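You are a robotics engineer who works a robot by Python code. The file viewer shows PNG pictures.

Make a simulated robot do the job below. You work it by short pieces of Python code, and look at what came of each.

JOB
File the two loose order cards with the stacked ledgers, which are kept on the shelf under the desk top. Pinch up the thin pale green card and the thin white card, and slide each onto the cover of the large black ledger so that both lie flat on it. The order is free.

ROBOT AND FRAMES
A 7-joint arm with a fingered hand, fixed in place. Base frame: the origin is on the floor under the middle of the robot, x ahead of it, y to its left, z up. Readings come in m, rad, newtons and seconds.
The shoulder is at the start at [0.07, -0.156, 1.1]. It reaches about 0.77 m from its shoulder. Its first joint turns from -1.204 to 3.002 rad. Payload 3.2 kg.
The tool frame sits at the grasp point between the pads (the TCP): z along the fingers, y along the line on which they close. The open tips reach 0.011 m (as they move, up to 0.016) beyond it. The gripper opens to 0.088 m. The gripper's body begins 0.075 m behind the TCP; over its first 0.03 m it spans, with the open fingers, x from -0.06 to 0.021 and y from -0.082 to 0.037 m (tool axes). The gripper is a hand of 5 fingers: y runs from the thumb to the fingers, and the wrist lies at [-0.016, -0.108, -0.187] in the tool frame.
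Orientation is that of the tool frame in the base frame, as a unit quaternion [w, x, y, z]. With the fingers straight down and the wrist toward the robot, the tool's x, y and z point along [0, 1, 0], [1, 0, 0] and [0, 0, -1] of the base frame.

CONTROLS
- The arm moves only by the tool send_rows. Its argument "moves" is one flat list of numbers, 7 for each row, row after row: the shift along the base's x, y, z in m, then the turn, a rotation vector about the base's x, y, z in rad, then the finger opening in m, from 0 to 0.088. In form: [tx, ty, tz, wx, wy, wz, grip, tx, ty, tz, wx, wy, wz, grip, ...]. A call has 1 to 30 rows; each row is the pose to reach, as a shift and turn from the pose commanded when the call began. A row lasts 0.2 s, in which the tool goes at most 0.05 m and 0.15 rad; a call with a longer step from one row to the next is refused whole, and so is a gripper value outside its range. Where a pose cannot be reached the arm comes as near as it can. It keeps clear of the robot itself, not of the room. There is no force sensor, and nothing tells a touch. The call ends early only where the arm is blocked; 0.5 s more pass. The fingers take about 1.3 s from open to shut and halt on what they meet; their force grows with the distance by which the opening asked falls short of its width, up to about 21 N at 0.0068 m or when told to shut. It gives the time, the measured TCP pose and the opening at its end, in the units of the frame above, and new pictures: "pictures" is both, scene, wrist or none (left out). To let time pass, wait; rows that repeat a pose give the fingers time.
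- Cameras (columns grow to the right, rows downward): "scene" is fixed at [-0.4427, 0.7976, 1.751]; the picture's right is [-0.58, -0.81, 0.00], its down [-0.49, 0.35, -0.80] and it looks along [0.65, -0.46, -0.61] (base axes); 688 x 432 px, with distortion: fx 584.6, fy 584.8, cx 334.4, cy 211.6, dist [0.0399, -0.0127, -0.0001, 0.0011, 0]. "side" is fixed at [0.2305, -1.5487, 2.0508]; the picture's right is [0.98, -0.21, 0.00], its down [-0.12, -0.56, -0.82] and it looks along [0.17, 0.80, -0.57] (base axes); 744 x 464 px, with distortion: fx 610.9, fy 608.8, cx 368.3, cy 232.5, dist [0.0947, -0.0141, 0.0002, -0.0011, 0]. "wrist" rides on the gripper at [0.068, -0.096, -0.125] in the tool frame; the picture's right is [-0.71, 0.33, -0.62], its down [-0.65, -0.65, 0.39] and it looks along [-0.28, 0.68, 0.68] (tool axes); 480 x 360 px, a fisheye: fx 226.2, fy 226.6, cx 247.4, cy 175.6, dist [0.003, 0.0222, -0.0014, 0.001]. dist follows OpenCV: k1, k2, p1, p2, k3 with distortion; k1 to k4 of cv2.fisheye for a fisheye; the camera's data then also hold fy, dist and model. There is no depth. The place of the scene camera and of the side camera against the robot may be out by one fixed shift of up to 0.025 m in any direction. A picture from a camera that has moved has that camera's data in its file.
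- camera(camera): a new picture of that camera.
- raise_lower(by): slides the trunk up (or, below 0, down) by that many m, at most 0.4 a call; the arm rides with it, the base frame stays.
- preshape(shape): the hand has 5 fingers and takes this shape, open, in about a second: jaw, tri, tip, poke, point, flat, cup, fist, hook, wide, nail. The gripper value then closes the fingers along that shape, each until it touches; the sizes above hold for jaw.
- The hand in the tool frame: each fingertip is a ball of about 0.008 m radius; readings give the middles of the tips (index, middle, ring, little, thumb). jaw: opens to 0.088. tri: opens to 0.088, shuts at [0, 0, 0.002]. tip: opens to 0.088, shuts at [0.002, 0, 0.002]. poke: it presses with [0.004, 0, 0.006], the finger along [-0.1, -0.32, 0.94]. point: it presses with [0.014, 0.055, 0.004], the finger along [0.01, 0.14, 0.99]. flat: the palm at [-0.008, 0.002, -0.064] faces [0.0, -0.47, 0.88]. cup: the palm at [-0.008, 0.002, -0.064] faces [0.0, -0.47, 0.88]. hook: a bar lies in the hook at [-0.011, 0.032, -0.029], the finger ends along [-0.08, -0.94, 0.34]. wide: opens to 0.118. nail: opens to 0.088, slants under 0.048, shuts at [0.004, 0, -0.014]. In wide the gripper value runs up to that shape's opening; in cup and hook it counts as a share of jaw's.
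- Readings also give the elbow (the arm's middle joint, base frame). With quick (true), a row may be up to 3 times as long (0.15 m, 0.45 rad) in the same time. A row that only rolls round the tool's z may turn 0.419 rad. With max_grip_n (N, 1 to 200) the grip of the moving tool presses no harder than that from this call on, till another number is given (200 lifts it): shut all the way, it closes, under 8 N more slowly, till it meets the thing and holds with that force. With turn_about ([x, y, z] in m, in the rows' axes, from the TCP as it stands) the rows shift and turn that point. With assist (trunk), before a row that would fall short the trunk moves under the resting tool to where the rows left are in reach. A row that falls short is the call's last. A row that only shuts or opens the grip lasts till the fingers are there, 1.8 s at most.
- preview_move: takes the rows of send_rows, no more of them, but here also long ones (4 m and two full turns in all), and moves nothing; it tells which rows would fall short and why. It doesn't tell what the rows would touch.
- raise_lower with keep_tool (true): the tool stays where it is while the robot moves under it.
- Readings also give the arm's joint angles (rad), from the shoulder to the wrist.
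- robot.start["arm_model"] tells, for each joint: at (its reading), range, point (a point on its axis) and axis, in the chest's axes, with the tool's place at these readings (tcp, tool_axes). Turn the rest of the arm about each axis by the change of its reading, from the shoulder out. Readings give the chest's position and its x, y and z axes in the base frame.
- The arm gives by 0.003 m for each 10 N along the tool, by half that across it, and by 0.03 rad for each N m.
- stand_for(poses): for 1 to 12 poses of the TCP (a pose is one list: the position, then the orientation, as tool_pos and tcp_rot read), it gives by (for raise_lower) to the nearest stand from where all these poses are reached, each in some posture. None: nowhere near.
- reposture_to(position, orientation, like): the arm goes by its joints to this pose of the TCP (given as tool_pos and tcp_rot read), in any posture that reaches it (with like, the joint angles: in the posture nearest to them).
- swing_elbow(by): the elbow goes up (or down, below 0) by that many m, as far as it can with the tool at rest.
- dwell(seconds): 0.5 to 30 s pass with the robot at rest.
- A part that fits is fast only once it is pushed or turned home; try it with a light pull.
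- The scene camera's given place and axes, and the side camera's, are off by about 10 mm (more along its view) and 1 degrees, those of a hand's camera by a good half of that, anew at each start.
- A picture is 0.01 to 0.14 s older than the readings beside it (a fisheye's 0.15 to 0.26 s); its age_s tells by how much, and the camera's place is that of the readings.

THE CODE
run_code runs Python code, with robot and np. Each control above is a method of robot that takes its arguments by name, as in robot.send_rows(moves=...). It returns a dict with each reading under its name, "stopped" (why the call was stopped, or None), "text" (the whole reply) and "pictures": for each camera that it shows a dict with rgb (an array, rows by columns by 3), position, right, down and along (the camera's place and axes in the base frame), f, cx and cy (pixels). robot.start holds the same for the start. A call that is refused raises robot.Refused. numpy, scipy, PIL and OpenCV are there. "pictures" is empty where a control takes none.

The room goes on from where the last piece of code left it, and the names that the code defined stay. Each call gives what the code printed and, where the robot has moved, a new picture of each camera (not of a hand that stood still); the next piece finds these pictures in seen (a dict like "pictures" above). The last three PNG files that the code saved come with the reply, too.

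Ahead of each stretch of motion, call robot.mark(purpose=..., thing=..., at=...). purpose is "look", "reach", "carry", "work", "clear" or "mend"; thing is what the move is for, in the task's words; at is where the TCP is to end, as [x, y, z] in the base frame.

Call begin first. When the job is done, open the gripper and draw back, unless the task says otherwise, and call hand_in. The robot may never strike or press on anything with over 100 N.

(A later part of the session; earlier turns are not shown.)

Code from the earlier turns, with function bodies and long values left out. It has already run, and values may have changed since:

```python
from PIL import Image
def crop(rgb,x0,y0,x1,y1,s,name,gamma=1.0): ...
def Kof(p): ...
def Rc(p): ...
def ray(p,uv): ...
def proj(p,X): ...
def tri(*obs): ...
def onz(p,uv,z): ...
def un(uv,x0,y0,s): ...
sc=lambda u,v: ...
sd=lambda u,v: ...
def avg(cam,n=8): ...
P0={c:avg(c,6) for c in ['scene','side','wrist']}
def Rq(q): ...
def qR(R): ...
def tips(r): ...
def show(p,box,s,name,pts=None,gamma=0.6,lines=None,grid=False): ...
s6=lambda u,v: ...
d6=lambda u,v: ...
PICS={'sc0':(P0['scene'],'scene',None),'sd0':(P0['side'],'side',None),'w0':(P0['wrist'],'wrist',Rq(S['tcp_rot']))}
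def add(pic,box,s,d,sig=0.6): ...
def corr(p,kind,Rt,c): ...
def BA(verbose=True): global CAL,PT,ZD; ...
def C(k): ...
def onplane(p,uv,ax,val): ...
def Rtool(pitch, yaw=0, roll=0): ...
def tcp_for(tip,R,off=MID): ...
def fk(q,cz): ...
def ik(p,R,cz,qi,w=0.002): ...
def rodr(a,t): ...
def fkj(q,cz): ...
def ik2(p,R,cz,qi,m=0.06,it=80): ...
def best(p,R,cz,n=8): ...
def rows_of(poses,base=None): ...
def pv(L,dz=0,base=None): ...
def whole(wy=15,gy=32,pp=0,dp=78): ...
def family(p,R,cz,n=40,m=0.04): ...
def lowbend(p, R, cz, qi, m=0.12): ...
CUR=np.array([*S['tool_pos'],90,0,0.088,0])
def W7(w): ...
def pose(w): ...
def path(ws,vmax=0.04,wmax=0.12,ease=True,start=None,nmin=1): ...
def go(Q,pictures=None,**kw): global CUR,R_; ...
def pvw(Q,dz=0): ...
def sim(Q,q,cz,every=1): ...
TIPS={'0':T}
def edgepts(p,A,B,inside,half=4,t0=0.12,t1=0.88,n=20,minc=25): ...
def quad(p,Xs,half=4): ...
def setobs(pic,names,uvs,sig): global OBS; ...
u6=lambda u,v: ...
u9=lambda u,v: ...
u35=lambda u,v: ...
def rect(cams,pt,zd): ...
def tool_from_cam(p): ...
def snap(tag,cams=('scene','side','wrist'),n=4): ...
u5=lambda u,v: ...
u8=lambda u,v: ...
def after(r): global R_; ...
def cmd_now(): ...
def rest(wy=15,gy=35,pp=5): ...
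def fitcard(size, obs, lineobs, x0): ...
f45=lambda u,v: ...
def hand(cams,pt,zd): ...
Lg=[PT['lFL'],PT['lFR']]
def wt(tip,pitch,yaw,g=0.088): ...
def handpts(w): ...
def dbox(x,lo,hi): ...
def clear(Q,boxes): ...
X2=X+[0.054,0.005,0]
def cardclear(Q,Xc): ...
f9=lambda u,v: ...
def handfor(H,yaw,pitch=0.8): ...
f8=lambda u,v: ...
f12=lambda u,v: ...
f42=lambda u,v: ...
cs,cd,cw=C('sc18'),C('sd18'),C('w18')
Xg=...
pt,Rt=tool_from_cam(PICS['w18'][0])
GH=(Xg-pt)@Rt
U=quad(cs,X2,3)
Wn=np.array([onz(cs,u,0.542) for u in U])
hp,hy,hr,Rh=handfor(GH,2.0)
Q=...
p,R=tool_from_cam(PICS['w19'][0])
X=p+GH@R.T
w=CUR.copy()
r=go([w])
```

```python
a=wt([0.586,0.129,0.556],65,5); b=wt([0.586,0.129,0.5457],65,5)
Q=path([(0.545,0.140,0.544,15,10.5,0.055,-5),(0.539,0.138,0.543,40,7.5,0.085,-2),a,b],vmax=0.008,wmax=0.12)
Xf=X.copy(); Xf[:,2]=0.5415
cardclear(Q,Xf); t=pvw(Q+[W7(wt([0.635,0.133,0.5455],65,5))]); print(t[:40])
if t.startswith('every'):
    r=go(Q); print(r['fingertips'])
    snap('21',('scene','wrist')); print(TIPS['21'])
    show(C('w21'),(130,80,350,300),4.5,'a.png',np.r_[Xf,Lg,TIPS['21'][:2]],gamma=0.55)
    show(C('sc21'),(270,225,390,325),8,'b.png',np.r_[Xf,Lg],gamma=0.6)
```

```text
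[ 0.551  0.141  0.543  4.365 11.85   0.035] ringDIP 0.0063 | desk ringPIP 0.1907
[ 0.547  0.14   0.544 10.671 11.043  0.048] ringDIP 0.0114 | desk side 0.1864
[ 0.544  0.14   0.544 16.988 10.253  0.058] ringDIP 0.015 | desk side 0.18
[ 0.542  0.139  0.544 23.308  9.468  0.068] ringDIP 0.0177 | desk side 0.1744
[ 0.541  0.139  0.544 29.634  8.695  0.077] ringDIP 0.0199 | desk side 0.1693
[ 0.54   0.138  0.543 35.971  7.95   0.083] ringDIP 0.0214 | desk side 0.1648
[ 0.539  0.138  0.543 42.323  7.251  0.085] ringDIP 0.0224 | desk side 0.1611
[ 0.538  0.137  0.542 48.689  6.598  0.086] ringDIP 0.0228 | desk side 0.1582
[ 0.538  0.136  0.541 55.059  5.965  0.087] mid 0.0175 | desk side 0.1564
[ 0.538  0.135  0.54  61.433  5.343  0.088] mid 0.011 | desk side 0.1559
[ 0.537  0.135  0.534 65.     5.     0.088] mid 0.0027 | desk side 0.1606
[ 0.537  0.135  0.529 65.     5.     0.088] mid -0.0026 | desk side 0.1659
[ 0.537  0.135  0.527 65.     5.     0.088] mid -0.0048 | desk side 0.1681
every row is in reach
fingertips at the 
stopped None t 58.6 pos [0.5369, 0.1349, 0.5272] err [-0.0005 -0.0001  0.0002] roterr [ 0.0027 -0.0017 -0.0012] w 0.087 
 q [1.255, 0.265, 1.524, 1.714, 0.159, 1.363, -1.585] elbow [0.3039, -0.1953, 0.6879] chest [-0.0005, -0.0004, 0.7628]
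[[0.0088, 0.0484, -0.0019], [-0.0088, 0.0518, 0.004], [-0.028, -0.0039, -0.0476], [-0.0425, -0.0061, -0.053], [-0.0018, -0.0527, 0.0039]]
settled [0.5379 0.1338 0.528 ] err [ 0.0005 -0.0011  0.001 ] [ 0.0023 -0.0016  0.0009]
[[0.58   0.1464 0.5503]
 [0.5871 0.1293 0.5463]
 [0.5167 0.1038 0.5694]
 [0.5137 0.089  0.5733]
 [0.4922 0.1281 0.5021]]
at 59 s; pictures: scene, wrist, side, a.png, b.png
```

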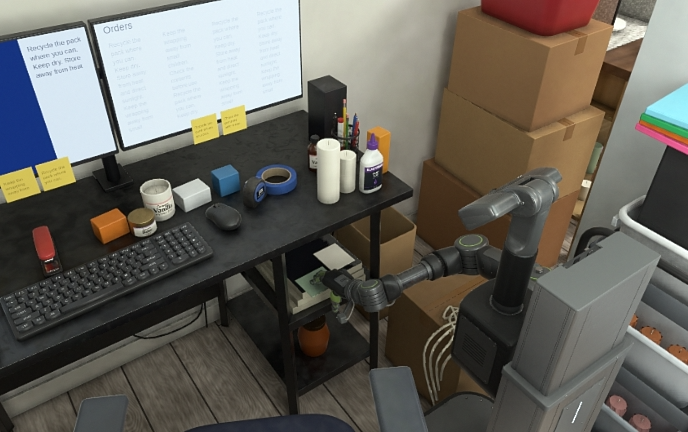

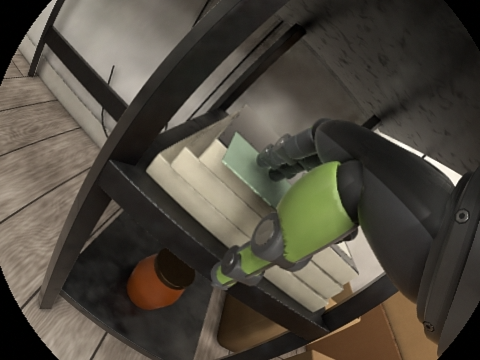

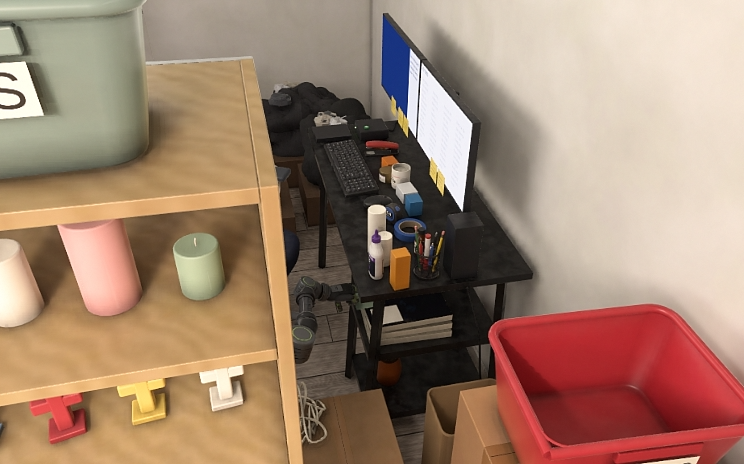

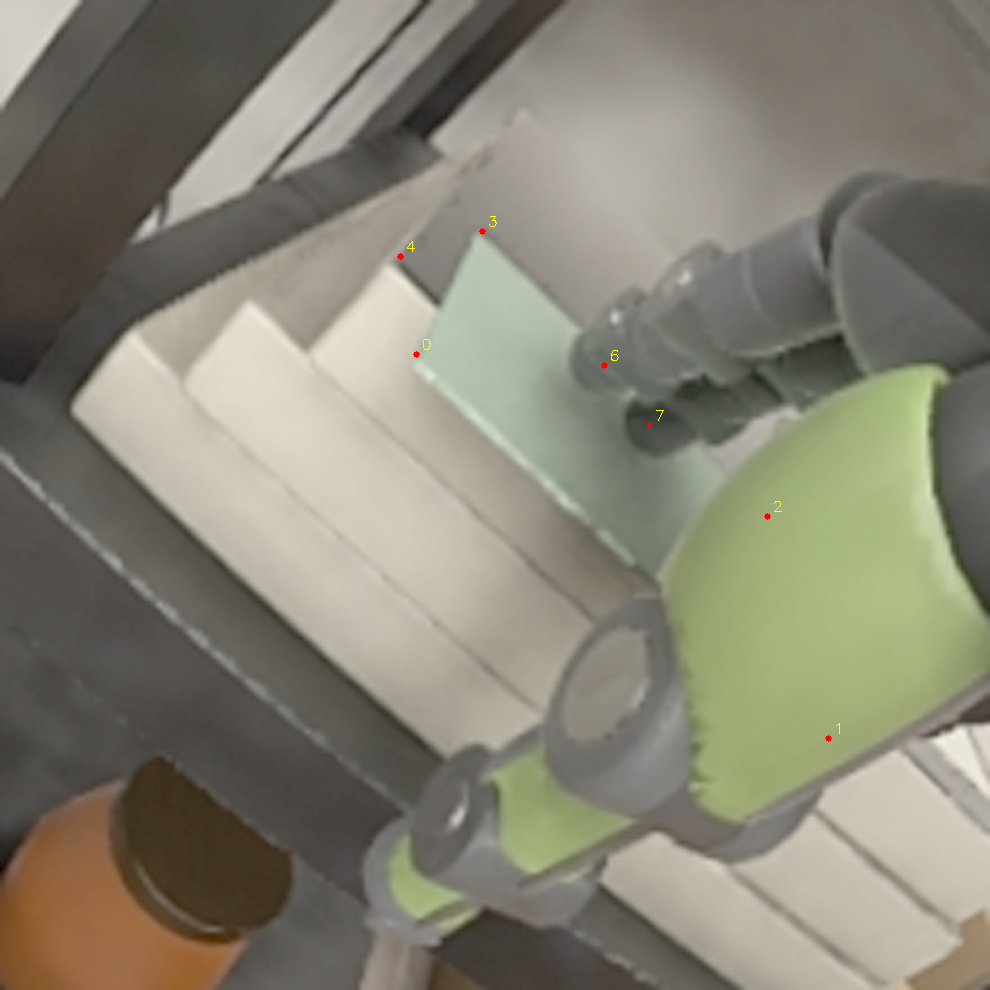

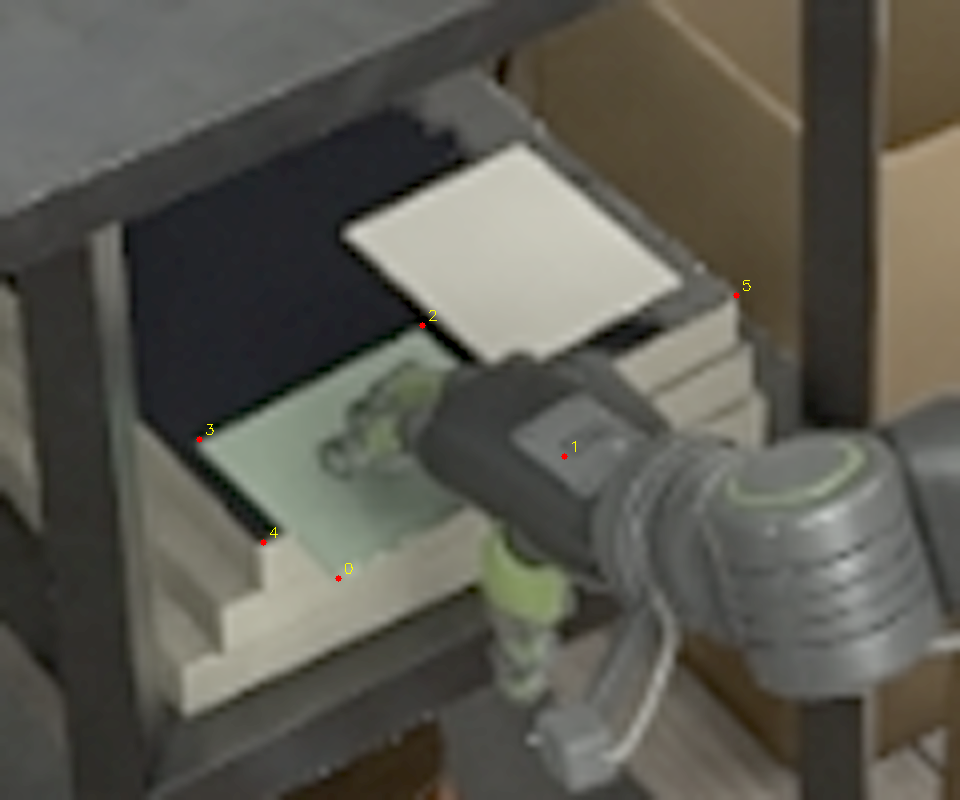

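```python
b=CUR.copy(); b[:3]+=[0.051,0.0035,-0.0005]
a=CUR.copy(); a[:3]+=[0.004,0.0003,-0.0005]
Q=[a]+path([b],vmax=0.012,start=a)
robot.mark(purpose='work',thing='thin pale green card',at=[round(float(x),3) for x in b[:3]])
print(len(Q),pvw(Q)[:30])
r=go(Q); print(r['fingertips'])
snap('22',('scene','wrist')); print(TIPS['22'])
X3=Xf+[0.051,0.0035,0]
show(C('w22'),(130,80,350,300),4.5,'a.png',np.r_[X3,Lg],gamma=0.55)
show(C('sc22'),(270,225,390,325),8,'b.png',np.r_[X3,Lg],gamma=0.6)
```

```text
7 every row is in reach
fingerti
stopped None t 60.4 pos [0.5883, 0.1383, 0.5267] err [-0.0001 -0.0002  0.0002] roterr [ 0.0027 -0.0017 -0.0012] w 0.0863 
 q [1.269, 0.192, 1.552, 1.477, 0.194, 1.208, -1.646] elbow [0.308, -0.1715, 0.6885] chest [0.0, 0.0001, 0.764]
[[0.0088, 0.0484, -0.0019], [-0.009, 0.0509, 0.0032], [-0.028, -0.0039, -0.0476], [-0.0425, -0.0061, -0.053], [-0.0018, -0.0527, 0.0039]]
settled [0.5895 0.1389 0.5291] err [0.0011 0.0004 0.0026] [ 0.0022 -0.0036  0.0024]
[[0.6315 0.1514 0.5514]
 [0.6376 0.1341 0.5479]
 [0.5683 0.1088 0.5704]
 [0.5653 0.0939 0.5744]
 [0.5438 0.133  0.5031]]
at 60 s; pictures: scene, wrist, side, a.png, b.png
```

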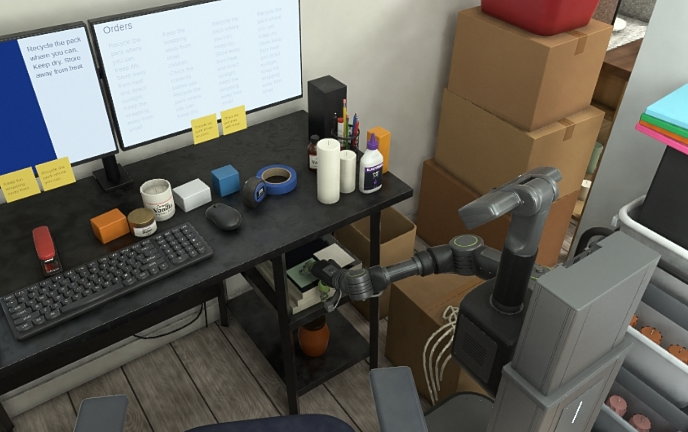

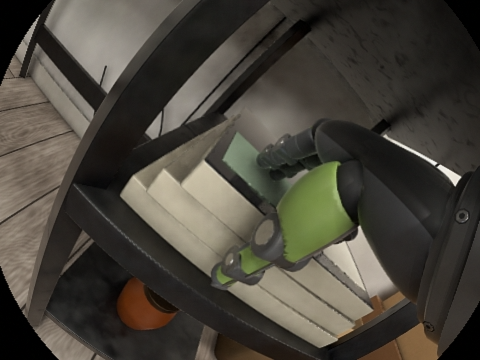

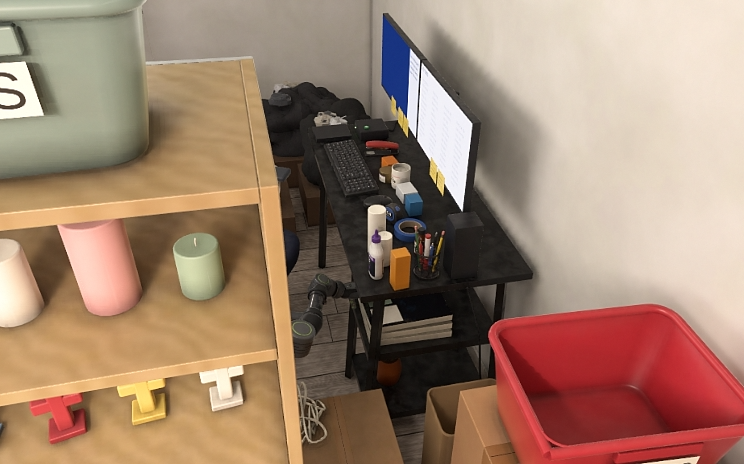

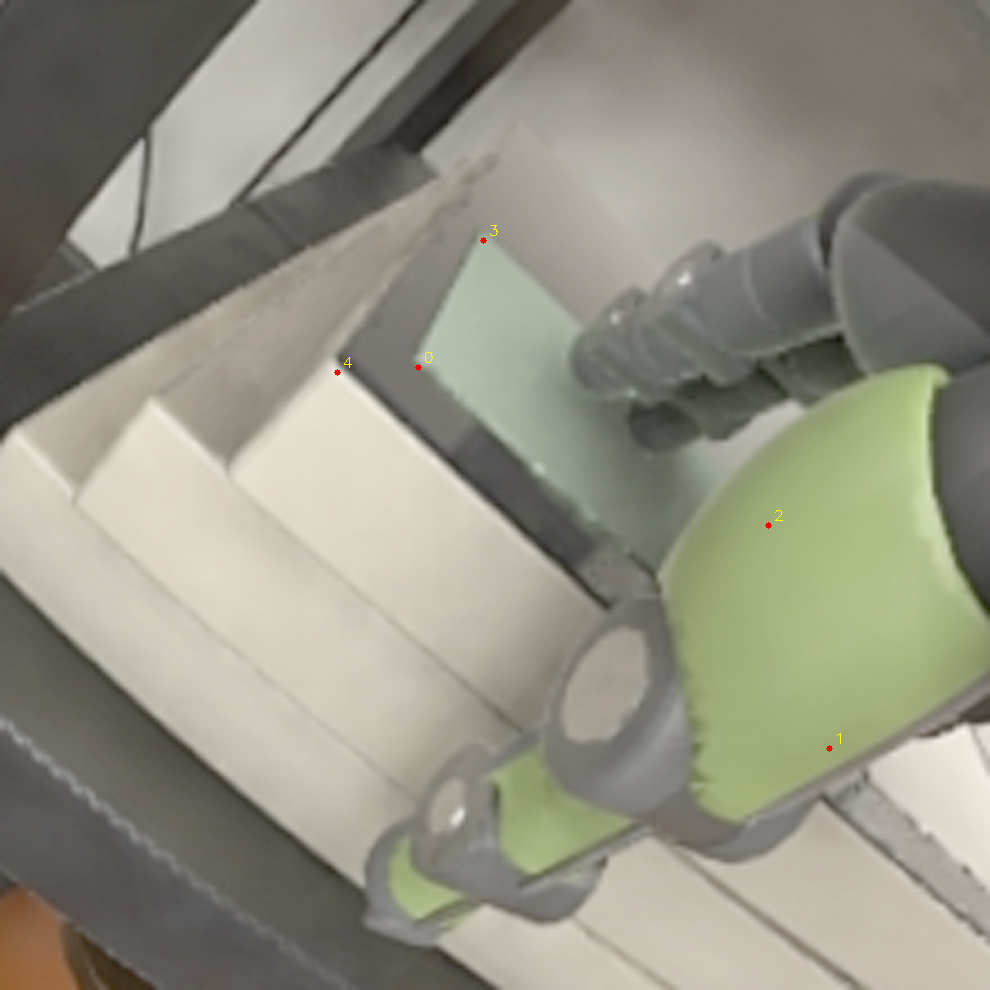

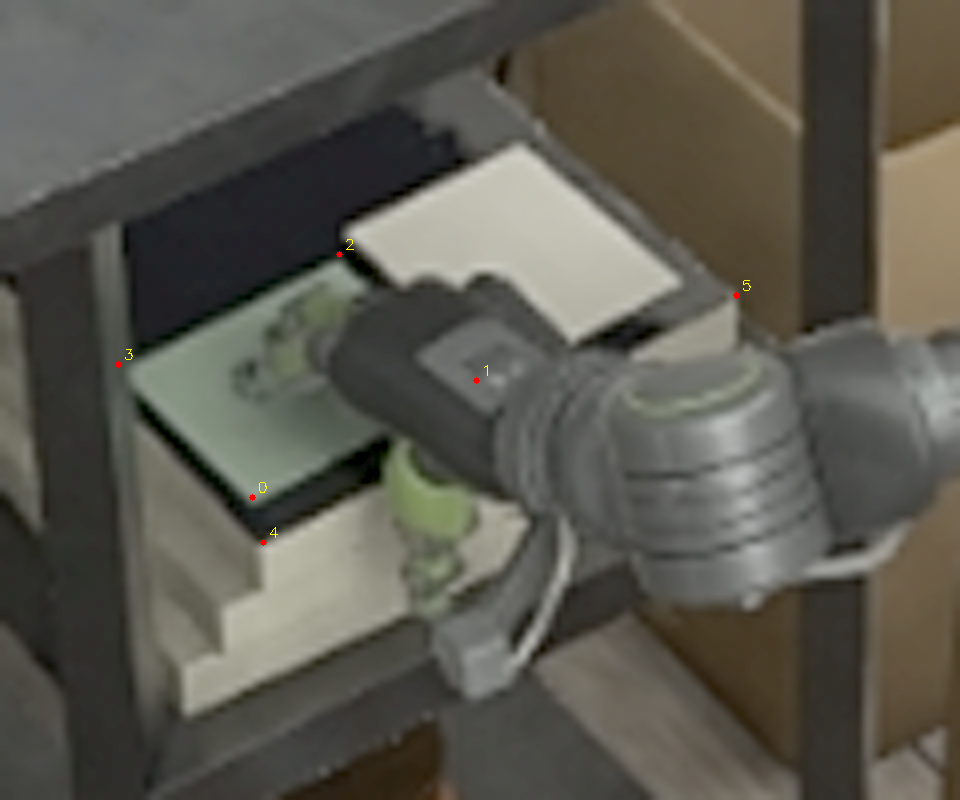

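```python
Q0=[CUR+np.array([-0.001,0,0.008,0,0,0,0])]
Q=Q0+path([(0.56,0.135,0.55,65,6,.088),(0.49,0.11,0.57,64,8,.088),(0.425,0.08,0.585,62,10,.088)],vmax=0.035,start=Q0[0])
t=pvw(Q); print(t[:60])
if t.startswith('every'):
    robot.mark(purpose='clear',thing='thin pale green card',at=[0.425,0.08,0.585])
    r=go(Q)
    snap('23')
    cs=C('sc23')
    Ug=quad(cs,X3,3); Uw=quad(cs,Wn,3)
    o=PT['lFR']; ey=PT['lFL']-o; ey[2]=0; Wd=np.linalg.norm(ey); ey/=Wd; ex=np.array([ey[1],-ey[0],0]); print('cover width',Wd)
    for n,U in(('green',Ug),('white',Uw)):
        Y=np.array([onz(cs,u,0.542) for u in U]); print(n,'depth',(Y-o)@ex,'across',(Y-o)@ey,'sides',np.linalg.norm(Y-np.roll(Y,1,0),axis=1))
    show(cs,(270,225,390,325),8,'a.png',gamma=0.6)
    show(C('w23'),(90,70,340,300),4,'b.png',gamma=0.55)
    d=np.abs(PICS['sc23'][0]['rgb'].astype(int)-P0['scene']['rgb'].astype(int)).max(2)
    Image.fromarray(np.clip(d*3,0,255).astype(np.uint8)).resize((1376,864)).save('c.png')
```

```text
every row is in reach
fingertips at the last pose, as now be
stopped None t 63.0 pos [0.4253, 0.081, 0.5843] err [ 0.0003  0.001  -0.0007] roterr [ 0.0013  0.0016 -0.0049] w 0.0867 
 q [1.292, 0.576, 1.529, 2.356, 0.133, 1.62, -1.58] elbow [0.2861, -0.2677, 0.6997] chest [-0.0002, -0.0005, 0.7621]
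settled [0.4268 0.0789 0.5852] err [ 0.0018 -0.0011  0.0002] [ 0.      0.0013 -0.0042]
cover width 0.21886704658772585
green depth [0.0172 0.0185 0.1048 0.1039] across [0.2116 0.1099 0.111  0.2119] sides [0.0868 0.1018 0.0863 0.1009]
white depth [0.0153 0.0162 0.1175 0.1169] across [0.0988 0.0123 0.0134 0.0998] sides [0.1016 0.0866 0.1013 0.0864]
at 63 s; pictures: scene, wrist, side, a.png, b.png, c.png
```

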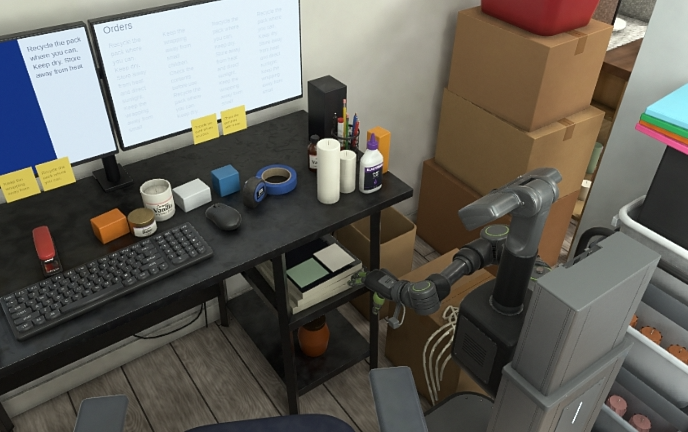

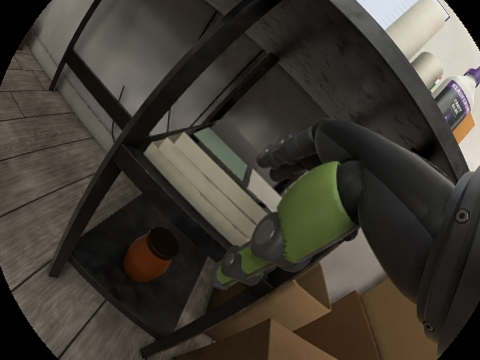

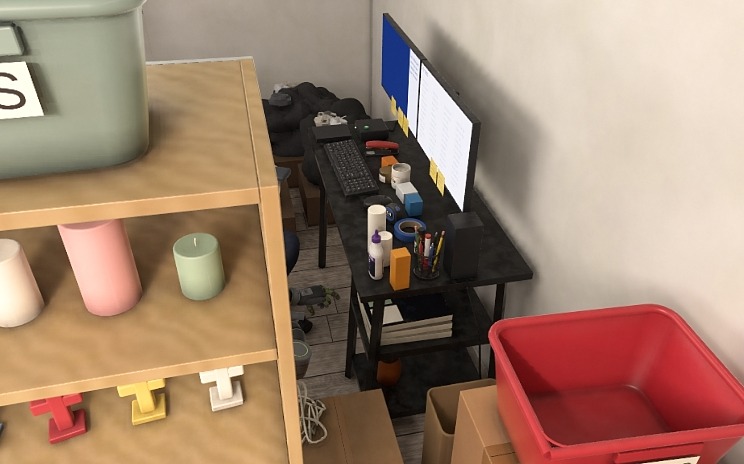

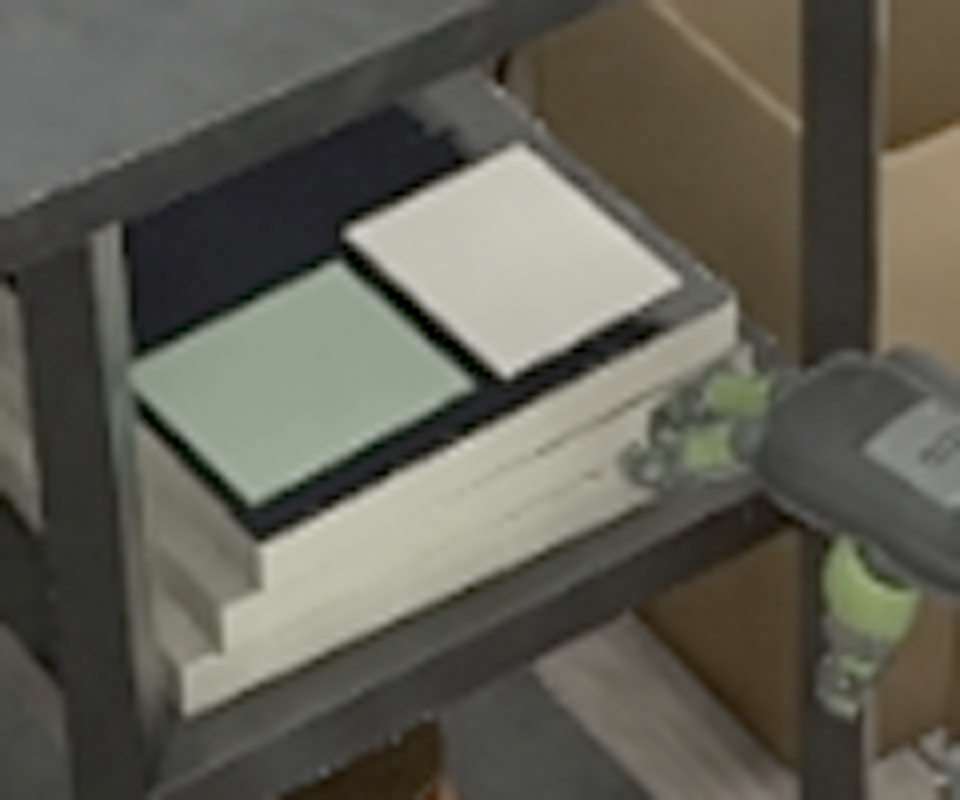

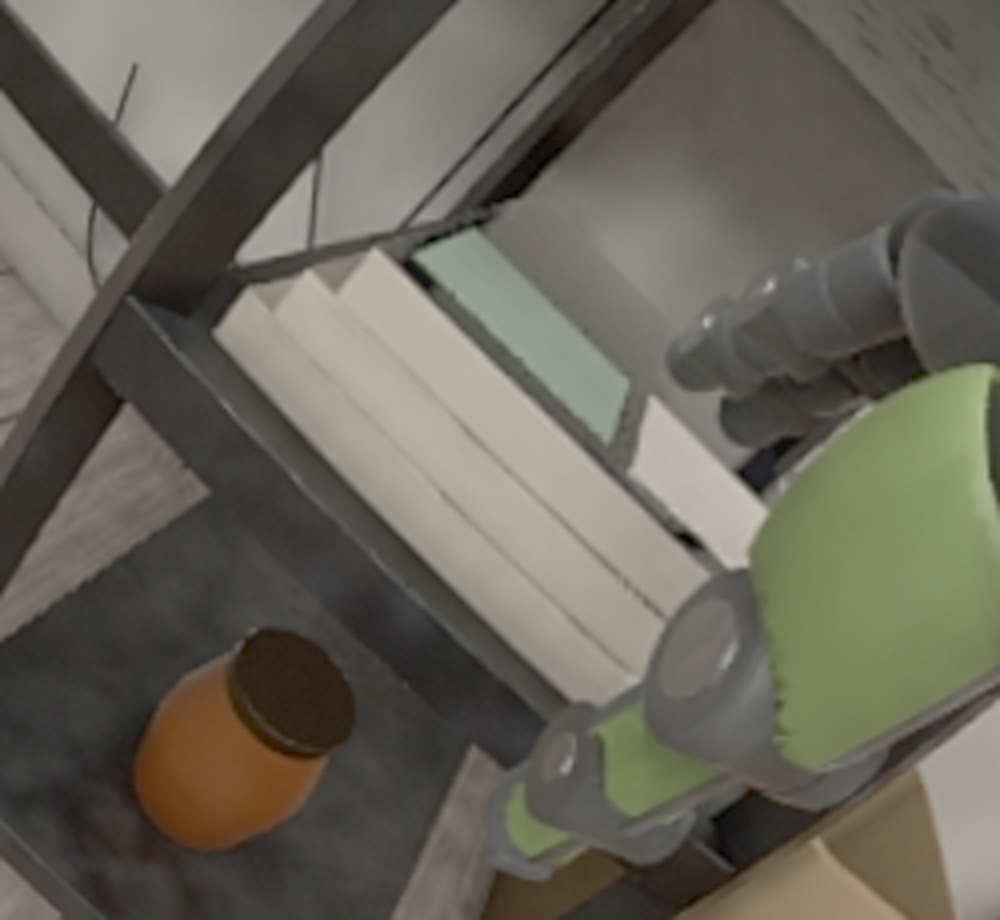

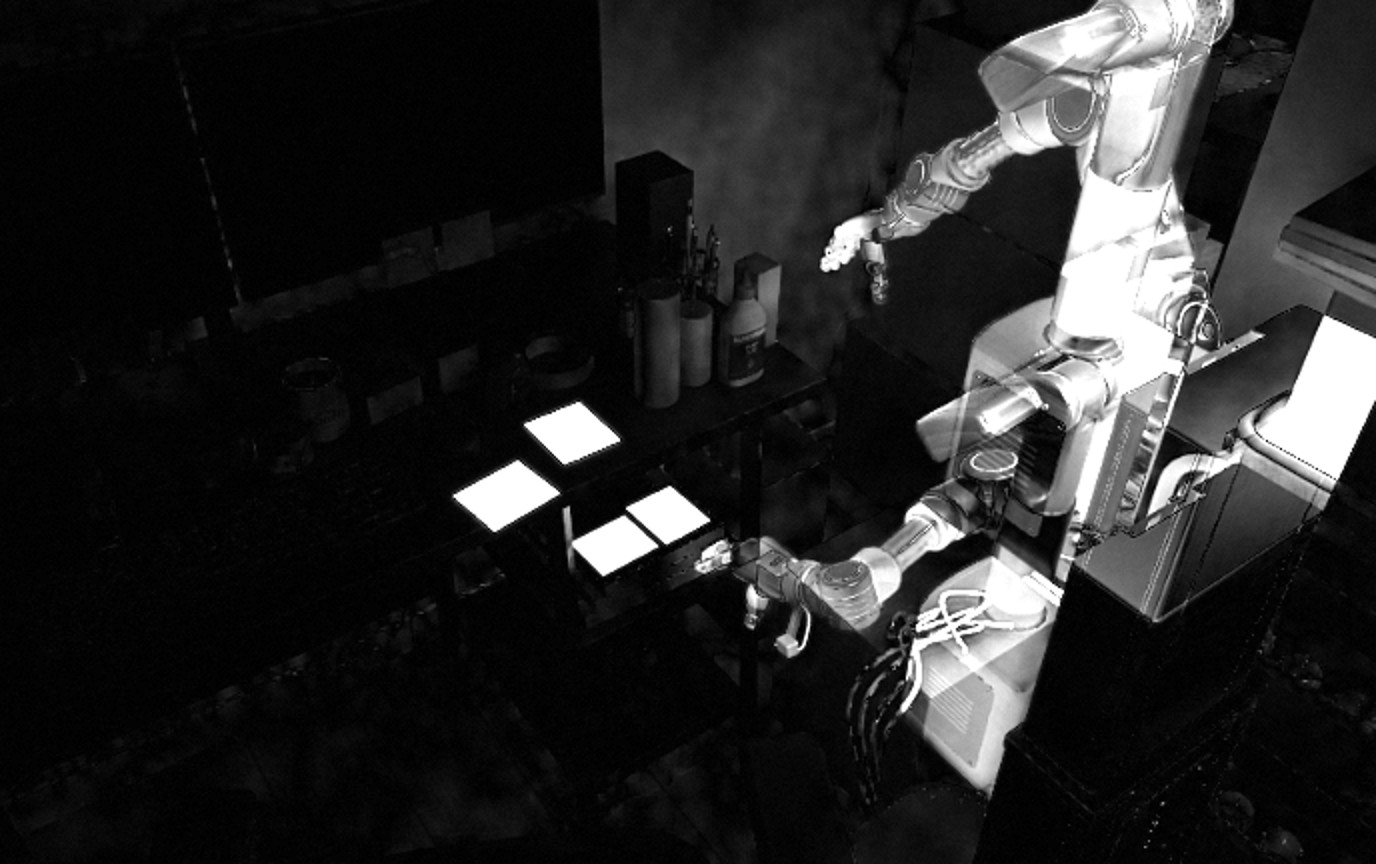

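Request:
hand_in()

```text
Handed in.
```

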